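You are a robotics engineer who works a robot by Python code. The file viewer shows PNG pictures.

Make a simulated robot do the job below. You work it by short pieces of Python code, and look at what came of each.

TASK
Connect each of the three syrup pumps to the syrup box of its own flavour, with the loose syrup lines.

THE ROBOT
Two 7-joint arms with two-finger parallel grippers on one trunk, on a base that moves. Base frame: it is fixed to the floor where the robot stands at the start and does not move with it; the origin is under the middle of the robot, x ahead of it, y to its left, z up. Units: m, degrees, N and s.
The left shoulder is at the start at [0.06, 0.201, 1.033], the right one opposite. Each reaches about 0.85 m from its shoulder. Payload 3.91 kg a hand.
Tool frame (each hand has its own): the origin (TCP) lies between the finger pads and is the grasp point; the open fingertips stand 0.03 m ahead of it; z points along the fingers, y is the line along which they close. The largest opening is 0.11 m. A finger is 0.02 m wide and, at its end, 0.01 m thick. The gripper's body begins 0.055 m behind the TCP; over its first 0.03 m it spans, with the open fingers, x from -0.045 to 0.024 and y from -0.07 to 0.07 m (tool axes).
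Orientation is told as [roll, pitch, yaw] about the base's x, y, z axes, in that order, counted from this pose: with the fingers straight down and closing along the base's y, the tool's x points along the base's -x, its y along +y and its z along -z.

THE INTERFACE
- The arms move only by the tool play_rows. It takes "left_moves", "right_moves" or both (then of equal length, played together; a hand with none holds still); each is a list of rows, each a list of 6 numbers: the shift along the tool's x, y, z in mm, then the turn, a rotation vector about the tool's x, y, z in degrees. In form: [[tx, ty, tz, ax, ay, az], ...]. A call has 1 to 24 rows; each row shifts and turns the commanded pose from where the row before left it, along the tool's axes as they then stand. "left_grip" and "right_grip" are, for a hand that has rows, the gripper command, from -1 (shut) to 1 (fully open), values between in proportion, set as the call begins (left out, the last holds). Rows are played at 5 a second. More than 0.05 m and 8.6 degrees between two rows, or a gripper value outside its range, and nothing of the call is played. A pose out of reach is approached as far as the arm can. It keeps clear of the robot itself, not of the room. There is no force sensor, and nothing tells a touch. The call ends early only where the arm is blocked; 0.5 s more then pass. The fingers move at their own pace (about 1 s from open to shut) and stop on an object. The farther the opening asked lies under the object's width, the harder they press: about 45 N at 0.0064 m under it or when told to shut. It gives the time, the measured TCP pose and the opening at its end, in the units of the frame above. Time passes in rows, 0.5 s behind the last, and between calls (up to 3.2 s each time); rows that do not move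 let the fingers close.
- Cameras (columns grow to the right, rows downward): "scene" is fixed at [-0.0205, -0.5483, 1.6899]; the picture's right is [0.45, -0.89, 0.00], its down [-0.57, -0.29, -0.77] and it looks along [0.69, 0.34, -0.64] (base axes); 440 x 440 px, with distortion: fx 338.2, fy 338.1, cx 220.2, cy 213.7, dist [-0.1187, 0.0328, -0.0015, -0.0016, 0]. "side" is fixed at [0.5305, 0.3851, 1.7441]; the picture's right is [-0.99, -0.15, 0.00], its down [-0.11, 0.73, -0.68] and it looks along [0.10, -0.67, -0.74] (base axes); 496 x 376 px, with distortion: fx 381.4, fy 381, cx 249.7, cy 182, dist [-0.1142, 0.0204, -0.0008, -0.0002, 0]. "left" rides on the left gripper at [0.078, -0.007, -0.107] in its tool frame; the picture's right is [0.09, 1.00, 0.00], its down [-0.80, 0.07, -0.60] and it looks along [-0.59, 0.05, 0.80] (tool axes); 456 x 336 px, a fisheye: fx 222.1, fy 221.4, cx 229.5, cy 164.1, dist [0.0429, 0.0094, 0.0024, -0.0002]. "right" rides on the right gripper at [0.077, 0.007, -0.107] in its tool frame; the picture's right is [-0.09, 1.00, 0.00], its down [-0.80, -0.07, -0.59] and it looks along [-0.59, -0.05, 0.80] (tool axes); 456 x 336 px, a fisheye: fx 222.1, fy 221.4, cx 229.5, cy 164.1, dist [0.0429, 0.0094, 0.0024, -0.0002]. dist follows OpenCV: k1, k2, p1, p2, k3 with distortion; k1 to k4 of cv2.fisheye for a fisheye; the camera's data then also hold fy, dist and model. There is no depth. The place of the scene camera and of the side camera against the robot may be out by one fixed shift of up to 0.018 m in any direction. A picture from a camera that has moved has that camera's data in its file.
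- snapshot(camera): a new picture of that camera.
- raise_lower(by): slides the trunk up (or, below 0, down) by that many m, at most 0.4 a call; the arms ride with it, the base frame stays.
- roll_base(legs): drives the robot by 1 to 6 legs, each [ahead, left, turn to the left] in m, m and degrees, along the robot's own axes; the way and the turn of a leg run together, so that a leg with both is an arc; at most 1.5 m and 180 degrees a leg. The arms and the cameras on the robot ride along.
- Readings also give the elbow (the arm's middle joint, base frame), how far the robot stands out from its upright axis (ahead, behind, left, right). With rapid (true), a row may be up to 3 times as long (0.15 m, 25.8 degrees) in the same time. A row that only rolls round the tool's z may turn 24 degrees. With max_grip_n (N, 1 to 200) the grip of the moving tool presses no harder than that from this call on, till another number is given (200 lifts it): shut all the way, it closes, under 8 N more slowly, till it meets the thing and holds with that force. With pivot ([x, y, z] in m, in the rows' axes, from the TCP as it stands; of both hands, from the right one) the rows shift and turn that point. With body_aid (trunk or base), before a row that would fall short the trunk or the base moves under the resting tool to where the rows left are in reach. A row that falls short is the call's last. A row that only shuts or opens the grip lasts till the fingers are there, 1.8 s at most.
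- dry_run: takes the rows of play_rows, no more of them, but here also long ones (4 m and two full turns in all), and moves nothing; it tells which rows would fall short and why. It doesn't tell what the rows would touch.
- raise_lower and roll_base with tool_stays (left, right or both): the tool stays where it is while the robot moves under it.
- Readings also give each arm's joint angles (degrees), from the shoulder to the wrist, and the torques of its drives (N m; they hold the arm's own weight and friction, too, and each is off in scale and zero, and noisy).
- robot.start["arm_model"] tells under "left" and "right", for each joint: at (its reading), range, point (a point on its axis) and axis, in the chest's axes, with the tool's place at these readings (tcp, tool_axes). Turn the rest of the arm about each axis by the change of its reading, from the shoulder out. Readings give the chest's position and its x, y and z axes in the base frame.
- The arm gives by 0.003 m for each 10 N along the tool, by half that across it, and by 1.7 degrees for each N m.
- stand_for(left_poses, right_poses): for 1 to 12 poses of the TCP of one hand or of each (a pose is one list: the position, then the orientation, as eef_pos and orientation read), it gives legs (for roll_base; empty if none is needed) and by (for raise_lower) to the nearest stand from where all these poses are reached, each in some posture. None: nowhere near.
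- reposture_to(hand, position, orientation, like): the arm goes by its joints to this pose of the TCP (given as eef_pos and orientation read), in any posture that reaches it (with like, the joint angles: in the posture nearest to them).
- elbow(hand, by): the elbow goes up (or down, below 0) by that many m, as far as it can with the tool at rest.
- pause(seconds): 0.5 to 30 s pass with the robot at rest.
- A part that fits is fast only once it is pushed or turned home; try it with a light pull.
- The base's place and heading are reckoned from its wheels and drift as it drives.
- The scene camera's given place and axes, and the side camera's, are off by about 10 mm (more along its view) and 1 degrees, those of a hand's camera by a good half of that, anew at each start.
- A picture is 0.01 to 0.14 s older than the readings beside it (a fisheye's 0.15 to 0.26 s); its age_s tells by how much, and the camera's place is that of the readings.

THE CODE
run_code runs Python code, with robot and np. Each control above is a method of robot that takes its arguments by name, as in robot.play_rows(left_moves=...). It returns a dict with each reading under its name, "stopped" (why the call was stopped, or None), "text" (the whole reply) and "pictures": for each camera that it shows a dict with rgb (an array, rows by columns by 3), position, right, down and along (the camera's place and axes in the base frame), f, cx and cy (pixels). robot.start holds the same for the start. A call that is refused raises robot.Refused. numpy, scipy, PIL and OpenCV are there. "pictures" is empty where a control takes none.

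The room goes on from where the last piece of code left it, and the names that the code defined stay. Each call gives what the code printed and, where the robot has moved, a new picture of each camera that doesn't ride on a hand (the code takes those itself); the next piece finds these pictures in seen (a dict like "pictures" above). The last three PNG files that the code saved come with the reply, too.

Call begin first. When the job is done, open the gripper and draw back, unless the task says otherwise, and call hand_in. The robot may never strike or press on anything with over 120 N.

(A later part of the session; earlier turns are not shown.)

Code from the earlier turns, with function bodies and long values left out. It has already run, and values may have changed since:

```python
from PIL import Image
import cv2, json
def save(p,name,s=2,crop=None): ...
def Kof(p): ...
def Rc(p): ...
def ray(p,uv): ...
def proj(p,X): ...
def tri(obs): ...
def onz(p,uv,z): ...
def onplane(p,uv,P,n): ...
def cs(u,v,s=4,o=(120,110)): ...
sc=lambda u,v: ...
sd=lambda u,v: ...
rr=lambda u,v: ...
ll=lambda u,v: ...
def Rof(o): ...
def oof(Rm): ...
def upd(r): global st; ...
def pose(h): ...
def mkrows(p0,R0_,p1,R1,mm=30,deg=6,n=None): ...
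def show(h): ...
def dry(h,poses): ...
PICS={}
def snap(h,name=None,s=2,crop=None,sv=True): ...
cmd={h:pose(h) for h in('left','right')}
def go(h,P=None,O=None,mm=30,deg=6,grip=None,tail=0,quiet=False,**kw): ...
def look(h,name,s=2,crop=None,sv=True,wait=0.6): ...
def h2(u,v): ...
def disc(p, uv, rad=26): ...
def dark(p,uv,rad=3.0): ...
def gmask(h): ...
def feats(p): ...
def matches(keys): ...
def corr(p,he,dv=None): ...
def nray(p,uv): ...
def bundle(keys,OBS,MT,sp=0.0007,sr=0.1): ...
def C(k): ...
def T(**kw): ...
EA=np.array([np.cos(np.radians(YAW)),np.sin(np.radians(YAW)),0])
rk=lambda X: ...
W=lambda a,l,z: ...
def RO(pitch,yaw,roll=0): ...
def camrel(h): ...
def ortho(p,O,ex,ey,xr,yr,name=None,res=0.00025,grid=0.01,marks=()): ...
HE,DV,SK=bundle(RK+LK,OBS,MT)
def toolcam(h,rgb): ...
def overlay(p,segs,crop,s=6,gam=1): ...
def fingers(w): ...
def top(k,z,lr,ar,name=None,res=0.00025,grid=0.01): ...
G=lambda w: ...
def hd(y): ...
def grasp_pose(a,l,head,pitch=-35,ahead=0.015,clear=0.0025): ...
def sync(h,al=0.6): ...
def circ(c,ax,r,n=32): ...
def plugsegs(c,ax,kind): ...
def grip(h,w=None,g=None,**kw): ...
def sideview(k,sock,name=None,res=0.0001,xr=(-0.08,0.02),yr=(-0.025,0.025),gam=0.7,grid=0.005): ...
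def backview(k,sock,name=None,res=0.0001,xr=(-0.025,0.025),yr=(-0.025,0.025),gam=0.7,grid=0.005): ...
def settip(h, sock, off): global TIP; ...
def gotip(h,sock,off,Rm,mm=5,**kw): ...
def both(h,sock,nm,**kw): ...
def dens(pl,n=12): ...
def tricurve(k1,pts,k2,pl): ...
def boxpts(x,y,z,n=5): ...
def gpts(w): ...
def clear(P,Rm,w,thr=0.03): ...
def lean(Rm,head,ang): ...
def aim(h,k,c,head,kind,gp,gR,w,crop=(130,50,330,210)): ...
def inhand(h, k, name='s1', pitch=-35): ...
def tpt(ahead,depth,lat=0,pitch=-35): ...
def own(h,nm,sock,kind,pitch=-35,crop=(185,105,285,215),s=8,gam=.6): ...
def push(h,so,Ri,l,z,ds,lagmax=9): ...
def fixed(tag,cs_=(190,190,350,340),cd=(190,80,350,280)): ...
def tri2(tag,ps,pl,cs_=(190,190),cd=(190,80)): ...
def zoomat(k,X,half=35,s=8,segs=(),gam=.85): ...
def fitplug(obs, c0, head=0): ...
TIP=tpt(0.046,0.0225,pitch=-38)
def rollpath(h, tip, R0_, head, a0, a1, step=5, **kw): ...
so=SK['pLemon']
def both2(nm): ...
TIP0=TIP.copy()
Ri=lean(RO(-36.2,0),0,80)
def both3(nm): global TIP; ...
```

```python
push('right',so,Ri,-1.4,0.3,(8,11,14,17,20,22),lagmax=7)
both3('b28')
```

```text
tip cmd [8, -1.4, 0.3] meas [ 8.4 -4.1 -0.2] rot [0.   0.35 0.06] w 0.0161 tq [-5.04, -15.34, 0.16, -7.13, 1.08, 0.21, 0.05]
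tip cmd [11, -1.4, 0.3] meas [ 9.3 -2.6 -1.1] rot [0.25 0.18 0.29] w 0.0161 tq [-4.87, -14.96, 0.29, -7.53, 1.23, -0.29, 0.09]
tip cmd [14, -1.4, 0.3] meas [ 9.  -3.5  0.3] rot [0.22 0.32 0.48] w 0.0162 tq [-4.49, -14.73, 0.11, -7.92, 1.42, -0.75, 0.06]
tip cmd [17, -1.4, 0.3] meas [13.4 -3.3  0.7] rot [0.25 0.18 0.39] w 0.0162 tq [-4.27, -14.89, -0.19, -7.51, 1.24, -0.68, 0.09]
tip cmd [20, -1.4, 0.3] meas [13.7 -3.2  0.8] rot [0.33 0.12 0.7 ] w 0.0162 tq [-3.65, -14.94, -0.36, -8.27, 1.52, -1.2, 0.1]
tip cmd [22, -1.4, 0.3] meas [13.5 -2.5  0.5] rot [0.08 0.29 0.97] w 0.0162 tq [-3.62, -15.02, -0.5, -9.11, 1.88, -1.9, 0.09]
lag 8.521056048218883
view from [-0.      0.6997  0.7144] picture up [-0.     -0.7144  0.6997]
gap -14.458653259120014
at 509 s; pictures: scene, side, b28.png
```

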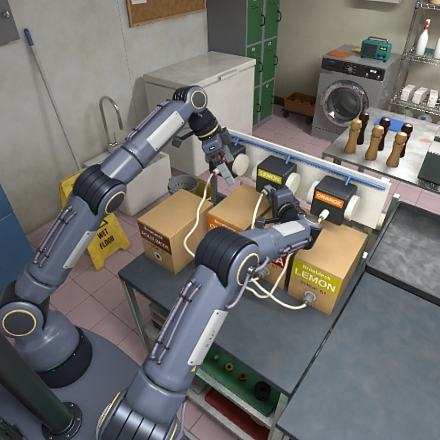

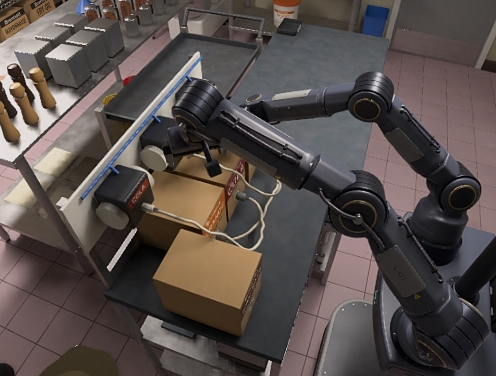

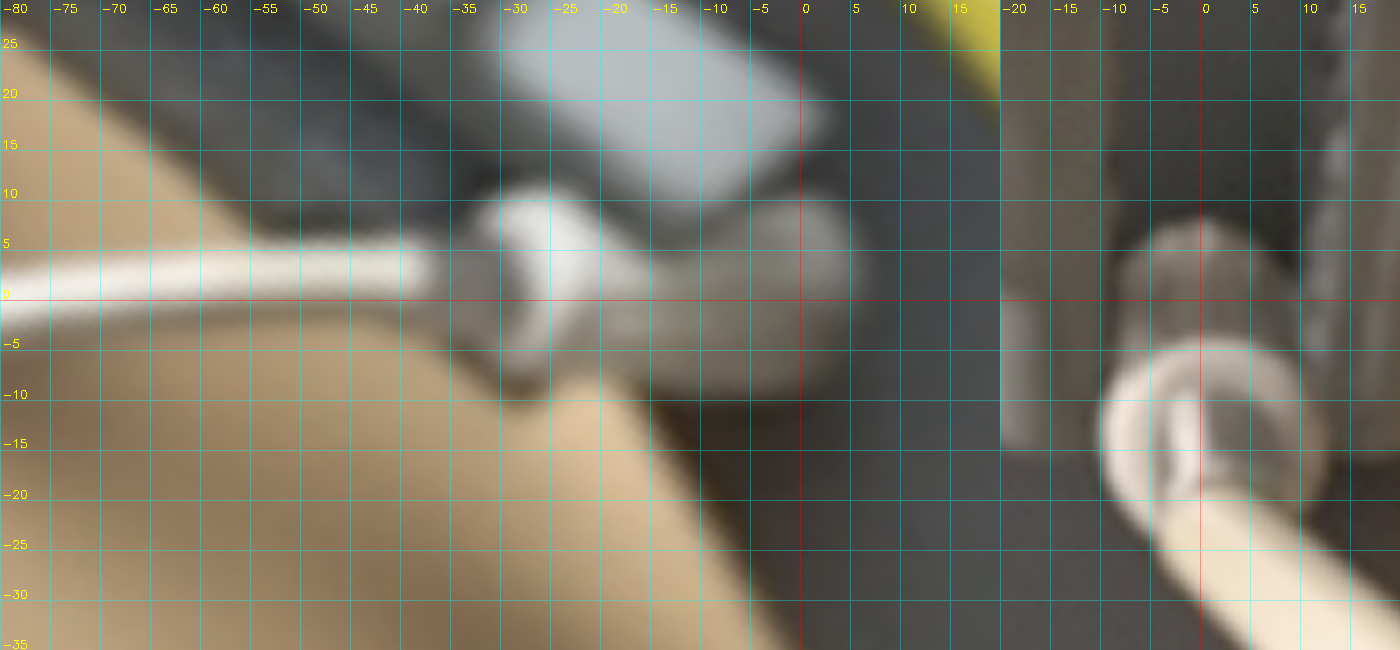

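```python
gotip('right',so,[14,-2.2,0.3],Ri,mm=2)
gotip('right',so,[9.5,-2.2,0.3],Ri,mm=1.5,tail=2)
gotip('right',so,[20,-2.2,0.3],Ri,mm=2)
gotip('right',so,[14,-2.4,0.3],Ri,mm=2)
grip('right',0.04)
upd(robot.pause(seconds=1))
c,Rm=cmd['right']
go('right',c-0.035*Rm[:,2],mm=8,quiet=True)
go('right',c-0.05*Rm[:,2]+[0,0,0.04]-0.01*EA,mm=10)
both3('b29');save(PICS['b29o'],'z')
```

```text
tip cmd [14, -2.2, 0.3] meas [14.6 -3.  -0.6] rot [0.27 0.04 0.3 ] w 0.0162 tq [-4.64, -15.24, -0.04, -6.15, 0.92, -0.2, 0.07]
tip cmd [9.5, -2.2, 0.3] meas [13.7 -2.9  0.3] rot [ 0.27  0.03 -0.5 ] w 0.0162 tq [-5.28, -16.24, 0.14, -4.15, 0.21, 1.34, 0.03]
tip cmd [20, -2.2, 0.3] meas [14.5 -2.   1.1] rot [0.3  0.26 0.89] w 0.0162 tq [-3.17, -15.88, -0.73, -7.87, 1.49, -1.12, 0.11]
tip cmd [14, -2.4, 0.3] meas [14.6 -2.3  1. ] rot [ 0.15 -0.13  0.  ] w 0.0162 tq [-4.26, -14.58, -0.18, -4.66, 0.46, 0.08, 0.07]
right pos [ 0.7804 -0.3016  1.0809] ori [81.7, -5.6, -46.8] w 0.0398 q [-17.0, 53.6, -32.3, 65.9, 102.1, 59.1, -31.1] el [0.3576, -0.3541, 1.2494] t 514.5
err mm [ 1.  -0.7  2. ] deg [ 0.07  0.34 -0.04] right pos [ 0.7347 -0.3331  1.1309] ori [81.7, -5.6, -46.8] w 0.0398 q [-18.8, 43.3, -35.6, 73.6, 97.2, 62.4, -28.6] el [0.3152, -0.3669, 1.2897] t 518.4
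view from [0.     0.6979 0.7162] picture up [-0.     -0.7162  0.6979]
gap 24.90014750203667
at 520 s; pictures: scene, side, b29.png, z.png
```

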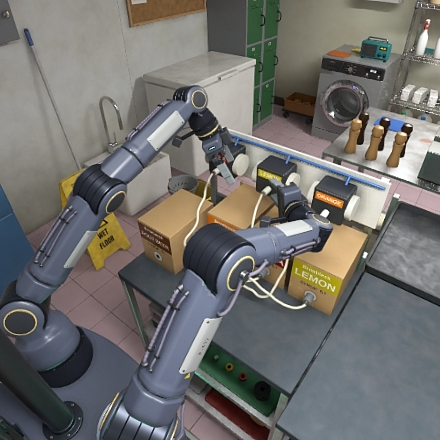

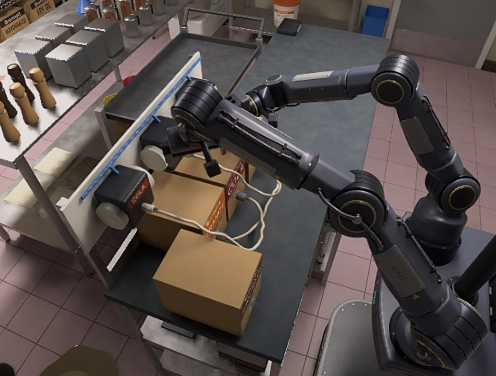

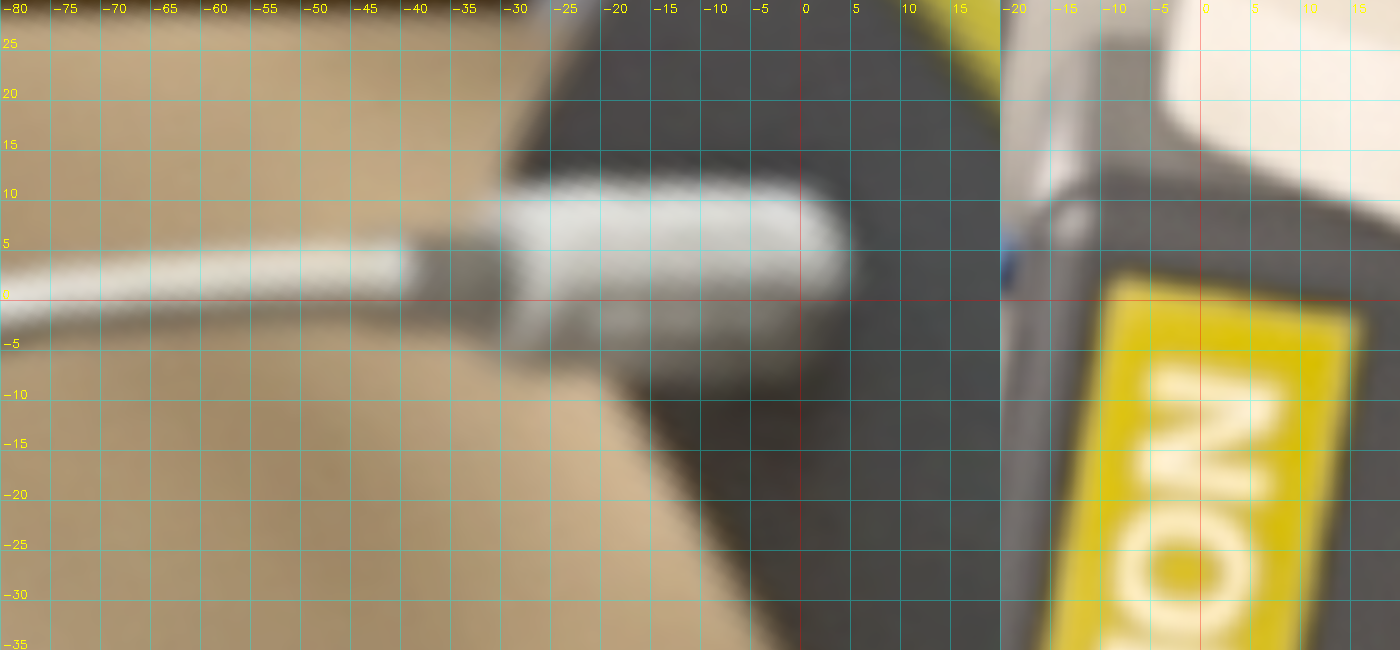

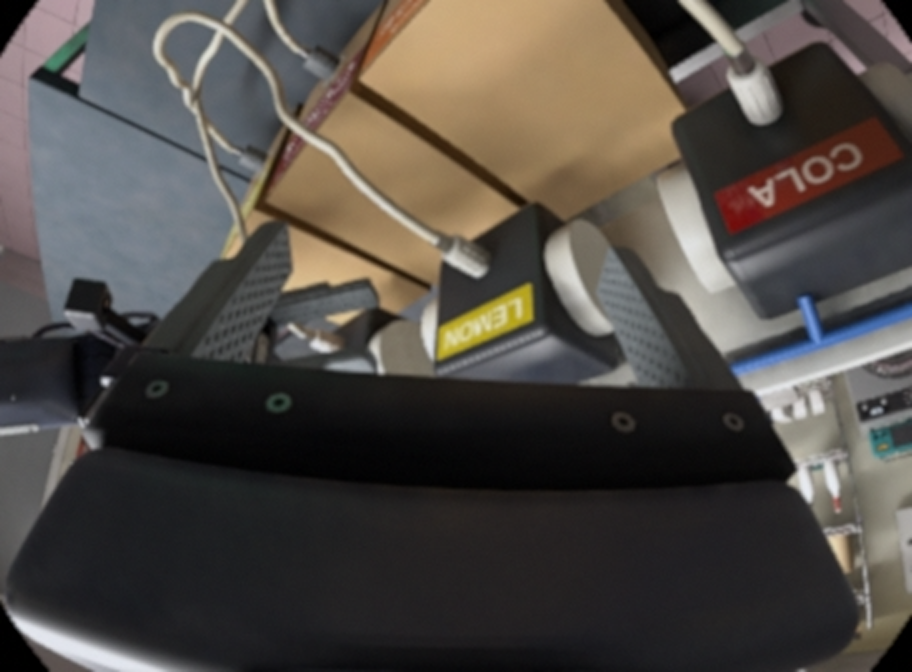

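```python
go('left',W(0.62,0.08,1.23),RO(-26,-52),mm=25,quiet=True)
go('left',W(0.46,0.17,1.22),RO(-20,-40),mm=25)
go('right',W(0.68,-0.22,1.20),Ri,mm=15,quiet=True)
go('right',W(0.60,-0.25,1.20),RO(-25,0),mm=20,deg=5,grip=1)
upd(robot.pause(seconds=15))
go('right',W(0.74,-0.22,1.17),RO(-8,0),mm=20)
look('right','f1')
go('right',W(0.70,-0.20,1.13),RO(12,0),mm=20)
look('right','f2')
```

```text
err mm [-0.6  0.4  2.2] deg [-0.06  0.07  0.07] left pos [0.4834 0.0795 1.2222] ori [-0.1, -20.0, -50.9] w 0.1094 q [-111.3, 23.2, -130.4, 89.6, 16.1, 88.6, -59.1] el [0.1319, 0.0859, 1.365] t 525.0
err mm [-1.3 -0.   2.4] deg [-0.04 -0.2   0.1 ] right pos [ 0.54   -0.3599  1.2024] ori [0.0, -25.2, -10.9] w 0.1097 q [-71.1, 21.7, -66.4, 79.7, -2.7, 68.3, 5.9] el [0.1406, -0.3143, 1.3676] t 531.0
err mm [-1.  -0.3  0.6] deg [-0.12 -0.08 -0.11] right pos [ 0.6834 -0.3575  1.1706] ori [-0.1, -8.1, -11.1] w 0.1097 q [-19.4, 61.6, -46.8, 2.9, 22.3, 112.3, 5.6] el [0.3838, -0.3258, 1.2145] t 548.1
err mm [ 35.8 -26.2  39.3] deg [ -3.84 -19.32   0.1 ] right pos [ 0.6848 -0.3561  1.1693] ori [-0.1, -7.7, -10.9] w 0.1097 q [-19.2, 62.0, -48.9, 2.5, 24.6, 112.7, 5.6] el [0.3875, -0.3254, 1.2192] t 549.4
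at 550 s; pictures: scene, side, f1.png, f2.png
```

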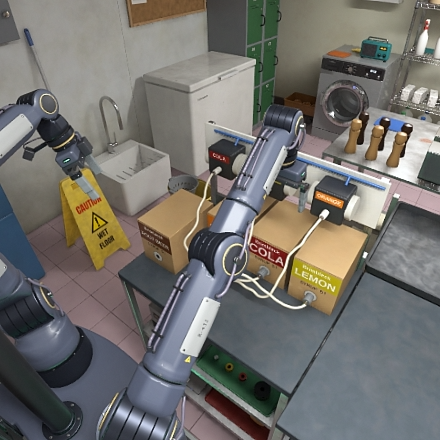

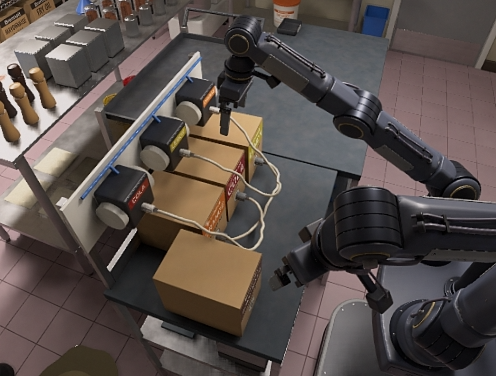

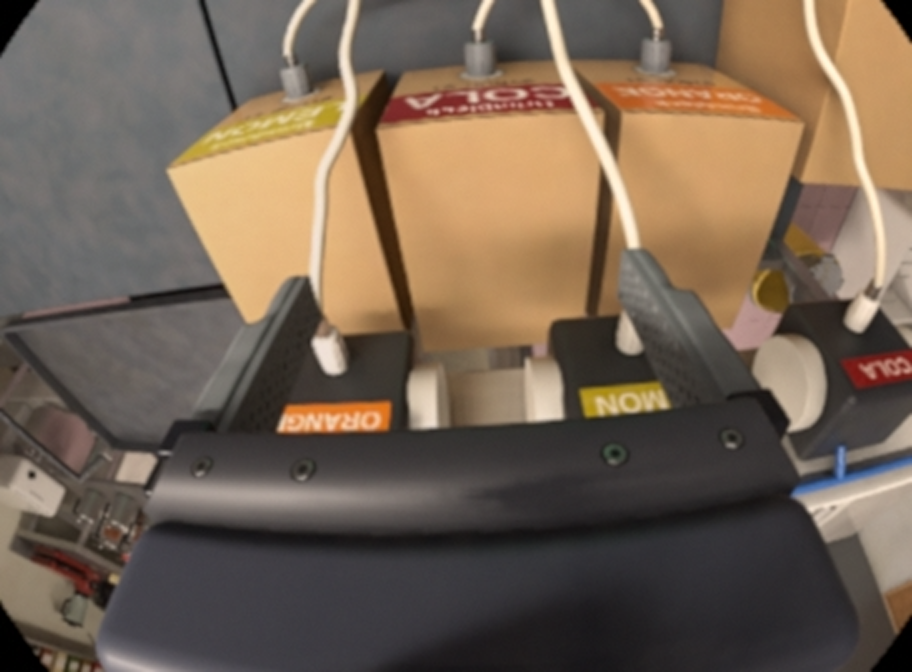

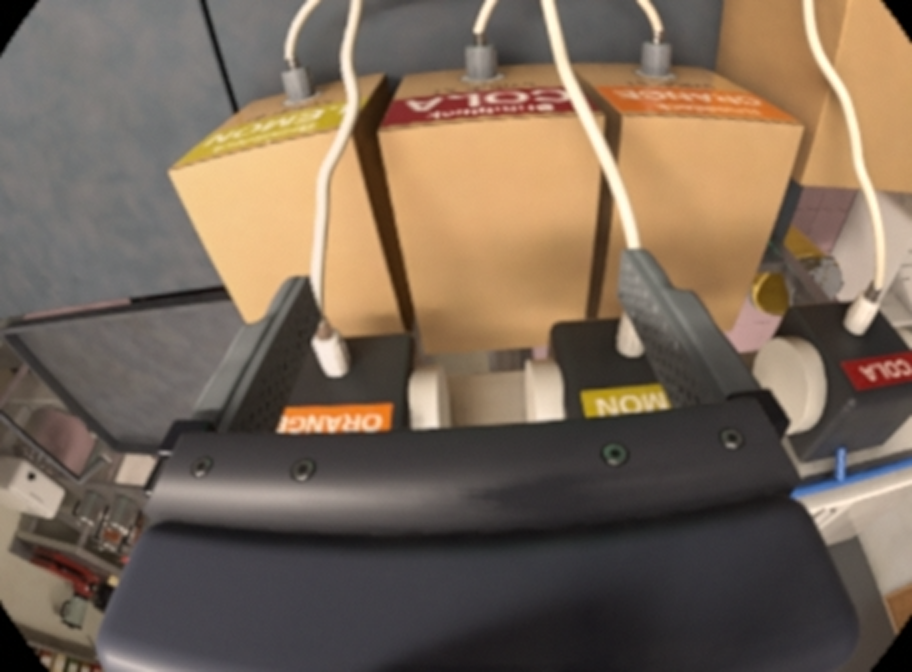

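```python
cmd['right']=pose('right')
def check(k,names,name):
    ims=[]
    for n in names:
        kind='g' if n[0]=='b' else 'w'
        S=plugsegs(SK[n]-0.015*EA,EA,kind)[:2]
        im,_=zoomat(k,SK[n]-0.015*EA,22,8,S,.8);cv2.putText(im,n,(4,16),0,.55,(255,255,0),1);ims.append(cv2.resize(im,(352,352)))
    return np.hstack(ims)
a=check('f1',['bLemon','bCola','bOrange'],'');b=check('f1',['pOrange','pLemon','pCola'],'')
Image.fromarray(np.vstack([a,b])).save('z.png')
go('right',W(0.66,-0.22,1.17),RO(-15,0),mm=20);sync('right',0.8)
go('right',W(0.60,-0.20,1.13),RO(-15,0),mm=20)
look('right','f3')
a=check('f3',['bLemon','bCola','bOrange'],'');Image.fromarray(a).save('z2.png')
```

```text
f1 crop (np.int64(126), np.int64(17), np.int64(170), np.int64(61))
f1 crop (np.int64(218), np.int64(6), np.int64(262), np.int64(50))
f1 crop (np.int64(306), np.int64(5), np.int64(350), np.int64(49))
f1 crop (np.int64(143), np.int64(152), np.int64(187), np.int64(196))
f1 crop (np.int64(295), np.int64(141), np.int64(339), np.int64(185))
f1 crop (np.int64(409), np.int64(131), np.int64(453), np.int64(175))
err mm [ 1.1 -0.4  1.2] deg [ 0.08 -0.12 -0.17] right pos [ 0.607  -0.3423  1.1712] ori [0.1, -15.1, -11.2] w 0.1097 q [-50.4, 38.8, -58.2, 60.2, 12.2, 81.1, 0.3] el [0.2472, -0.2763, 1.3377] t 551.3
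err mm [ 1.8 -0.7 -2.1] deg [ 0.08 -0.12 -0.17] right pos [ 0.5526 -0.3115  1.1279] ori [0.1, -15.1, -11.2] w 0.1097 q [-64.5, 32.2, -61.6, 81.4, 6.7, 69.4, 5.7] el [0.1906, -0.2697, 1.3572] t 552.6
f3 crop (np.int64(128), np.int64(77), np.int64(172), np.int64(121))
f3 crop (np.int64(213), np.int64(68), np.int64(257), np.int64(112))
f3 crop (np.int64(297), np.int64(64), np.int64(341), np.int64(108))
at 553 s; pictures: scene, side, z.png, f3.png, z2.png
```

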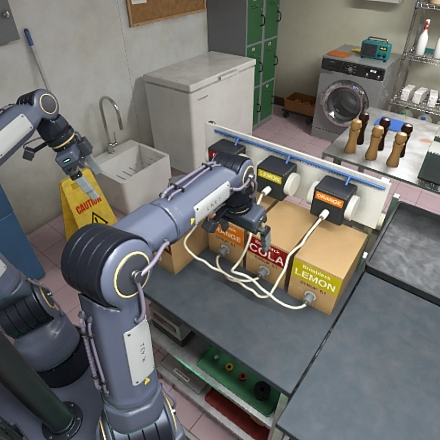

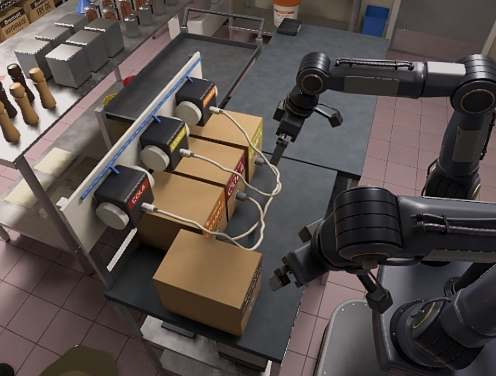

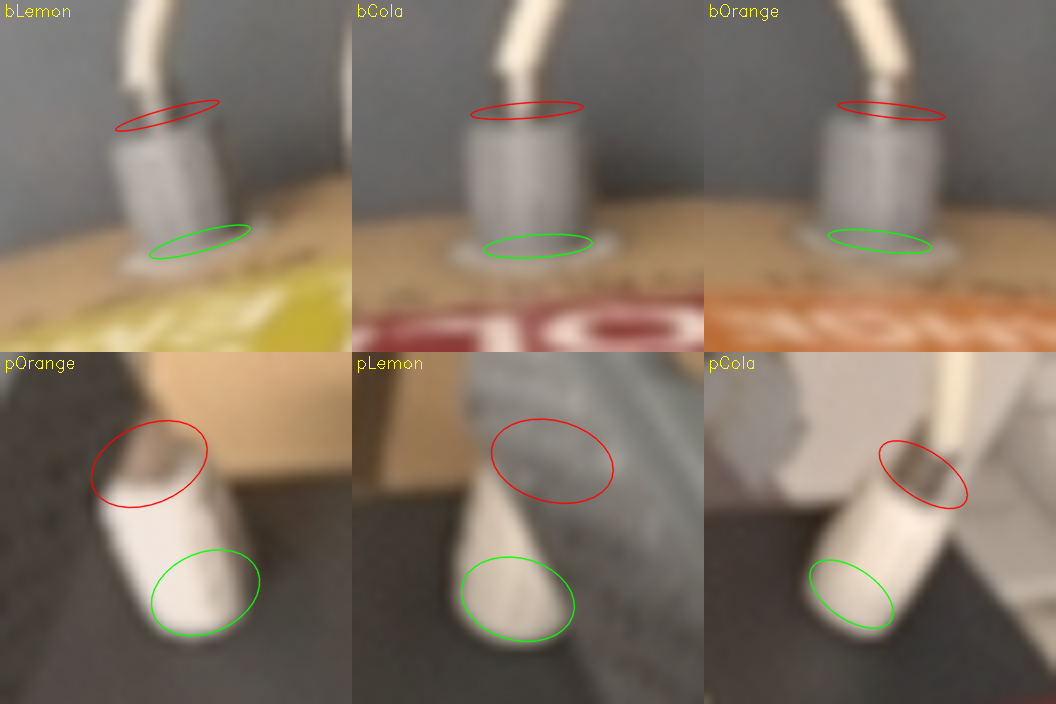

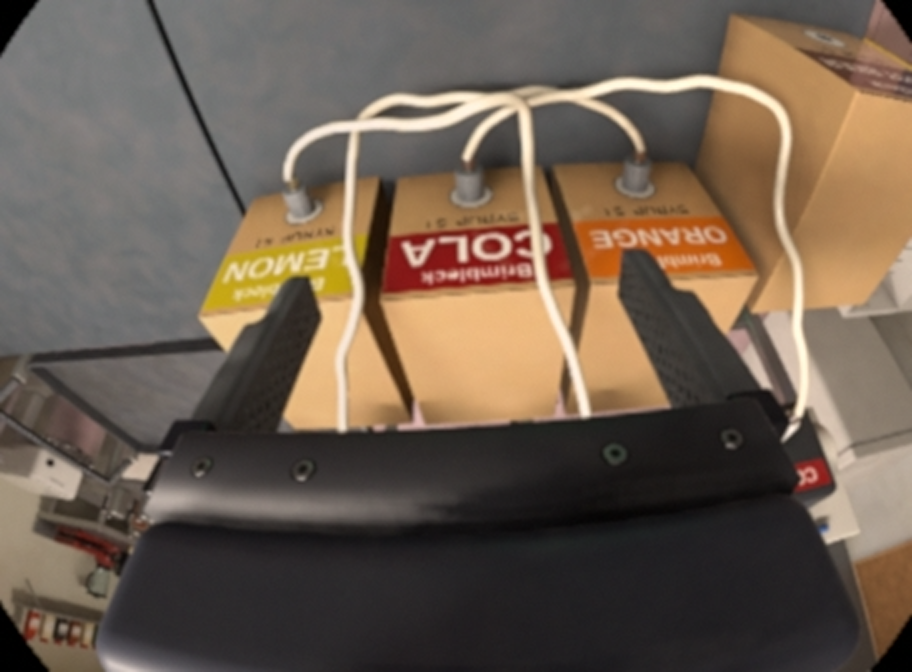

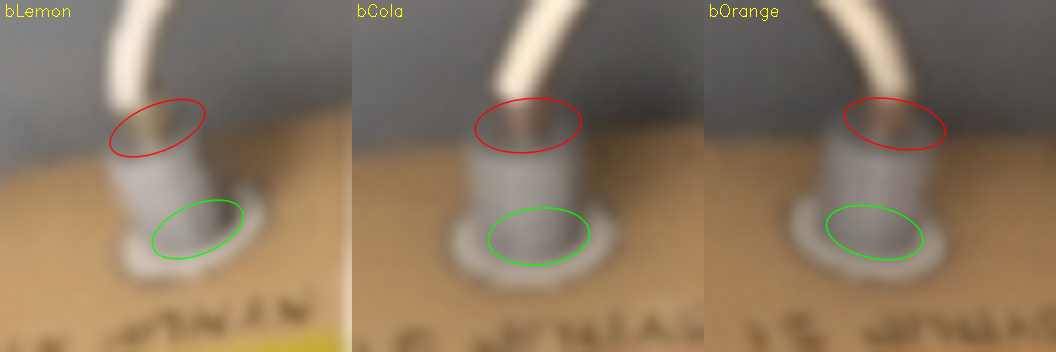

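```python
go('right',W(0.50,-0.30,1.22),RO(-15,0),mm=25,quiet=True)
go('right',W(0.40,-0.58,1.25),RO(-10,0),mm=25,grip=1)
upd(robot.pause(seconds=10))
show('left')
fixed('end',(120,120,400,400),(60,40,360,360))
save(PICS['endscene'],'endscene',4,(120,120,400,380));save(PICS['endside'],'endside',4,(60,40,360,360))
```

```text
err mm [ 0.5 -2.9 -1.1] deg [ 0.19 -0.04  0.13] right pos [ 0.2825 -0.6486  1.2489] ori [0.2, -10.0, -10.9] w 0.1097 q [-59.6, -16.9, -61.8, 63.4, -35.9, 108.2, -21.4] el [0.0135, -0.4855, 1.3093] t 558.3
left pos [0.4814 0.0795 1.2214] ori [-0.1, -20.0, -50.9] w 0.1094 q [-110.7, 23.4, -130.1, 89.8, 16.4, 88.5, -59.5] el [0.1314, 0.0822, 1.3692] t 568.3
at 568 s; pictures: scene, side, endscene.png, endside.png
```

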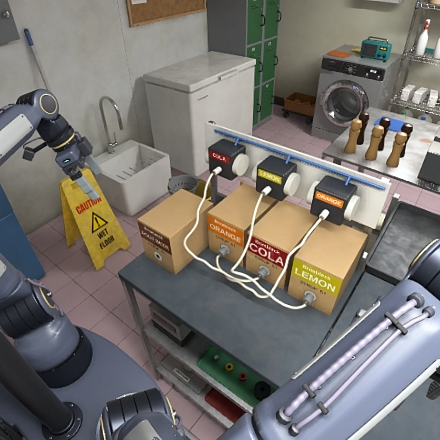

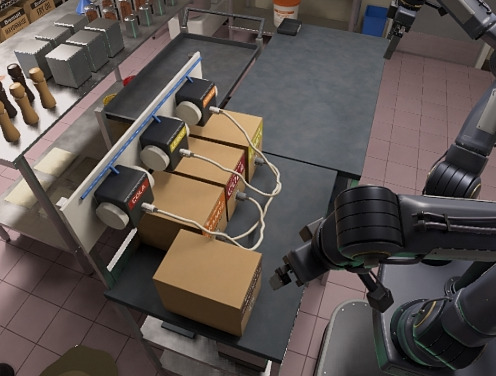

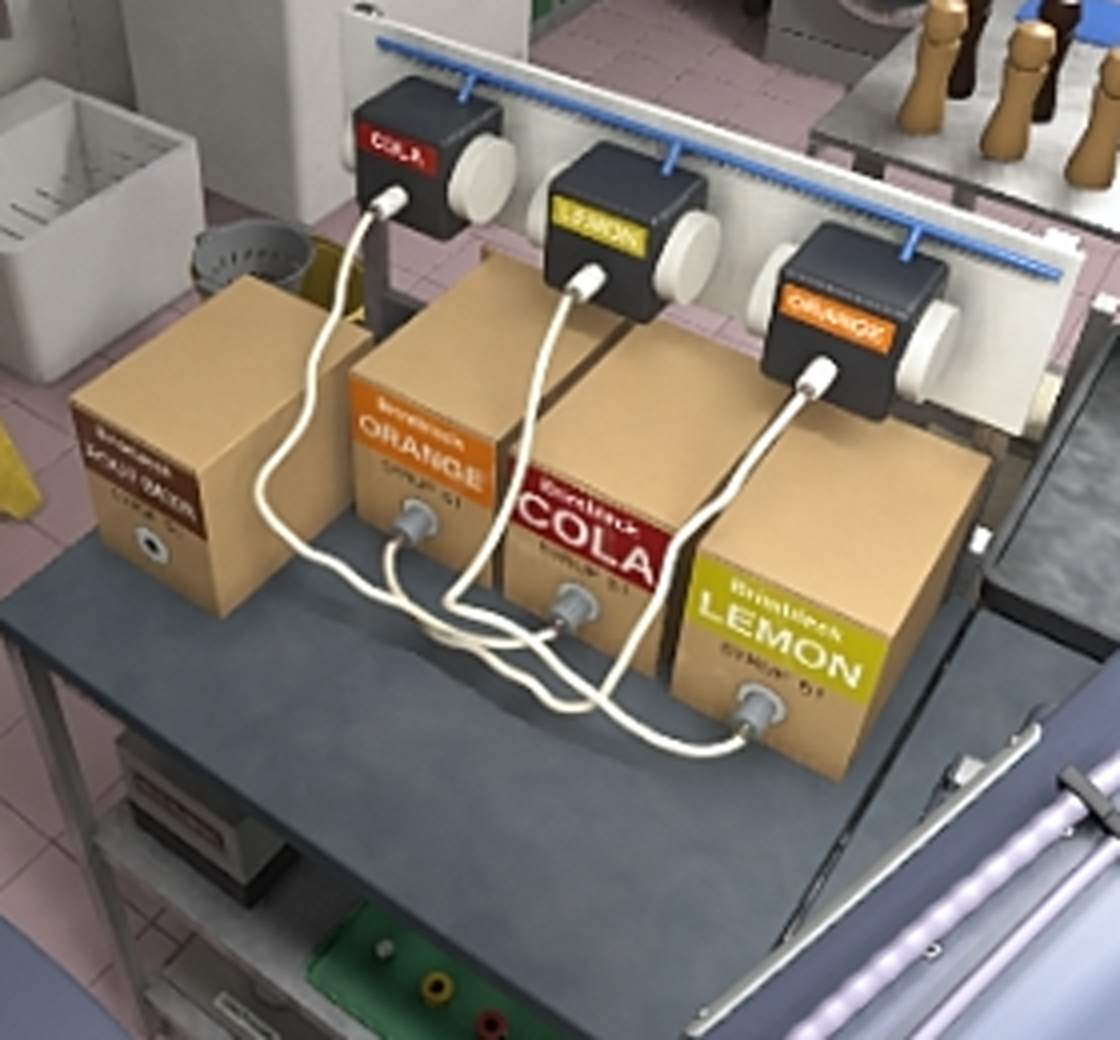

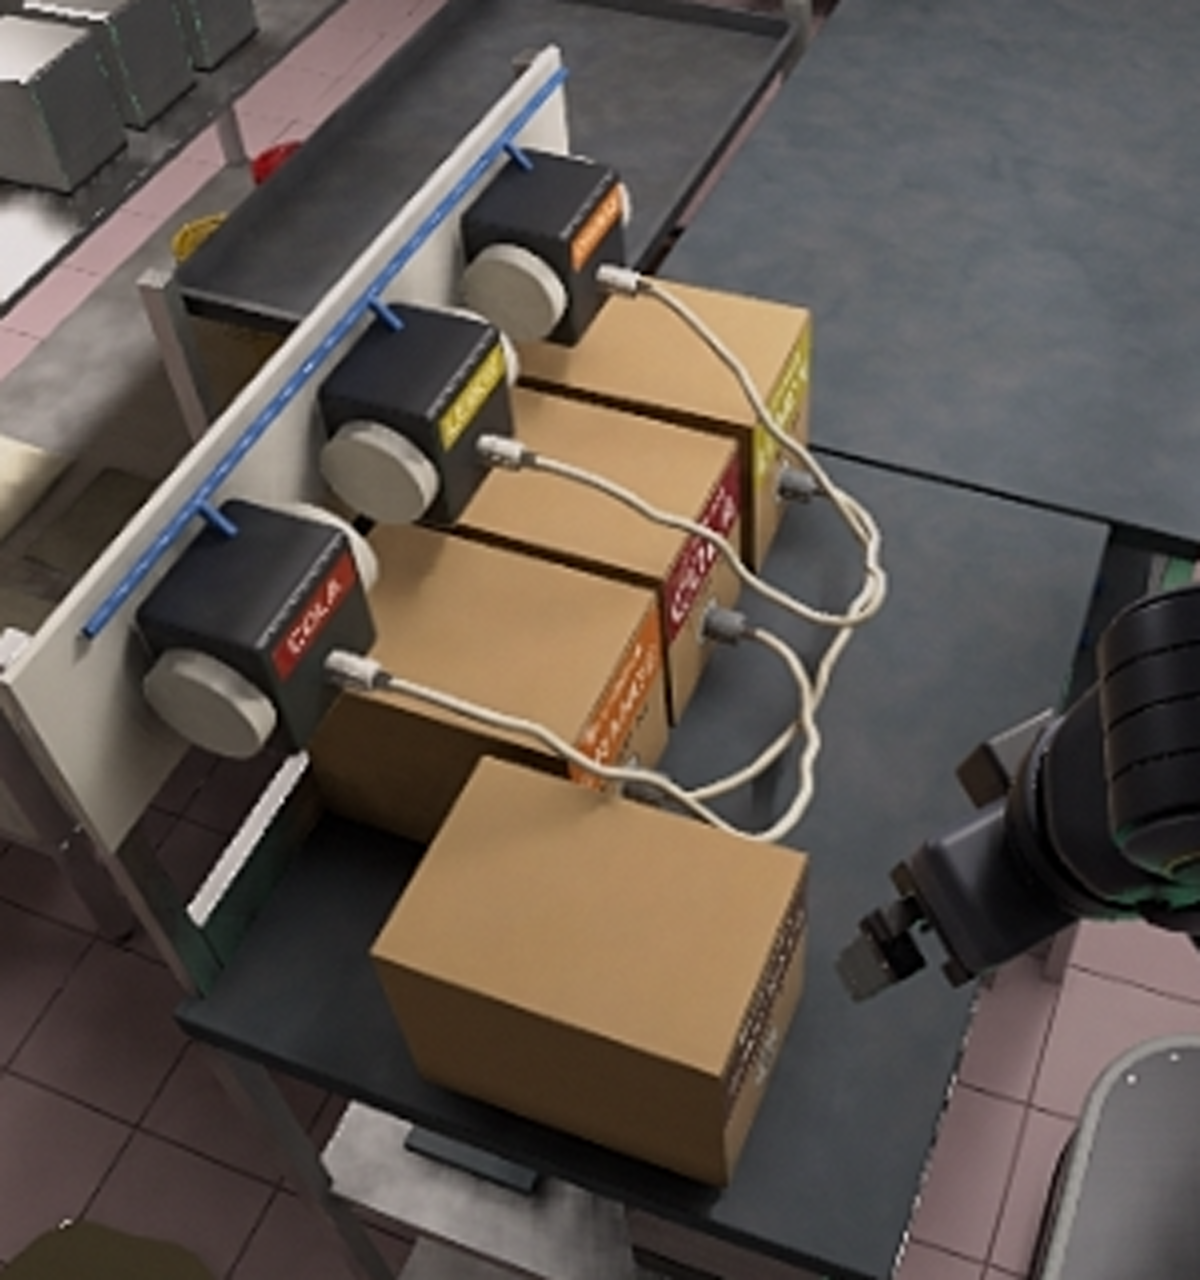

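```python
from PIL import Image
r = robot.pause(seconds=1.0)
print(r["text"][:1500])
for c in ["scene","side"]:
    p = robot.snapshot(camera=c)["pictures"][c]
    im = Image.fromarray(np.asarray(p["rgb"]).astype(np.uint8))
    im.resize((im.width*2, im.height*2), Image.LANCZOS).save(f"final_{c}.png")
```

```text
time: 569.3
left_eef_pos: [0.4814, 0.0795, 1.2214]
left_orientation: [-0.1, -20.0, -50.9]
left_grip_width: 0.1094
left_joint angles: [-110.7, 23.4, -130.1, 89.8, 16.4, 88.5, -59.5]
left_joint torques: [-2.12, 1.87, -0.01, -6.7, 0.46, -0.22, 0.0]
left_elbow: [0.1314, 0.0822, 1.3692]
right_eef_pos: [0.2826, -0.6485, 1.2489]
right_orientation: [0.2, -10.0, -11.0]
right_grip_width: 0.1097
right_joint angles: [-59.6, -16.9, -61.8, 63.5, -36.0, 108.2, -21.3]
right_joint torques: [-0.65, 6.74, 2.32, -3.99, 0.05, -0.13, 0.02]
right_elbow: [0.0135, -0.4855, 1.3093]
trunk travel left (down, up): [-0.477, 0.113]
robot x, y, heading: [0.0831, -0.1017, -11.3]
stands out: [0.411, 0.287, 0.354, 0.569]
chest position: [0.0846, -0.1009, 1.0336]
chest axes: [[0.9806, -0.1961, -0.0007], [0.1961, 0.9806, 0.0007], [0.0005, -0.0009, 1.0]]
at 569 s; pictures: scene, side, final_scene.png, final_side.png
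```

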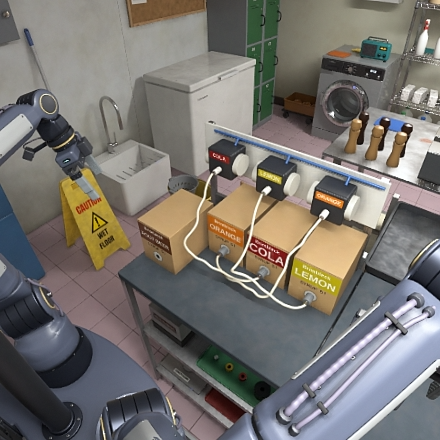

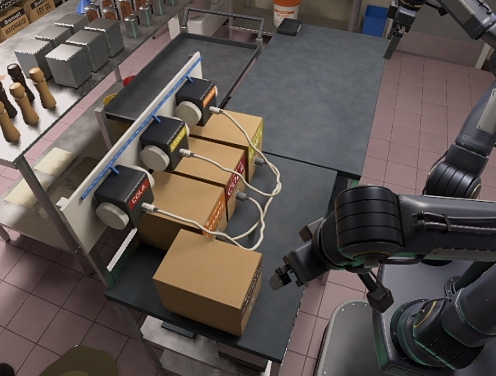

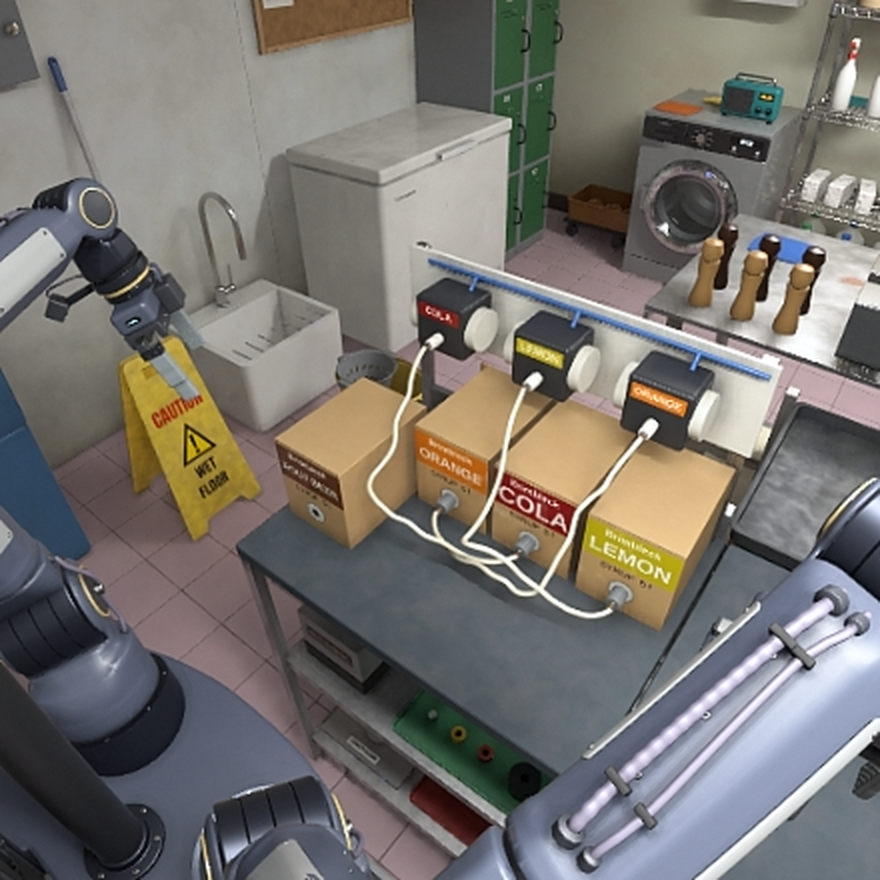

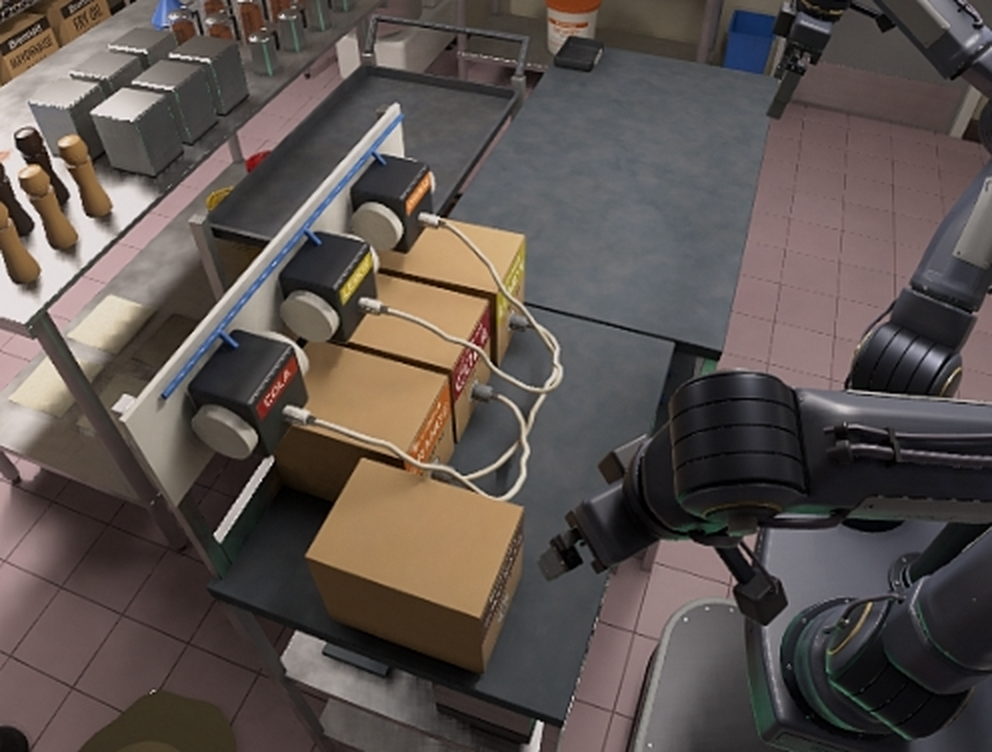

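Request:
hand_in()

```text
Handed in.
```

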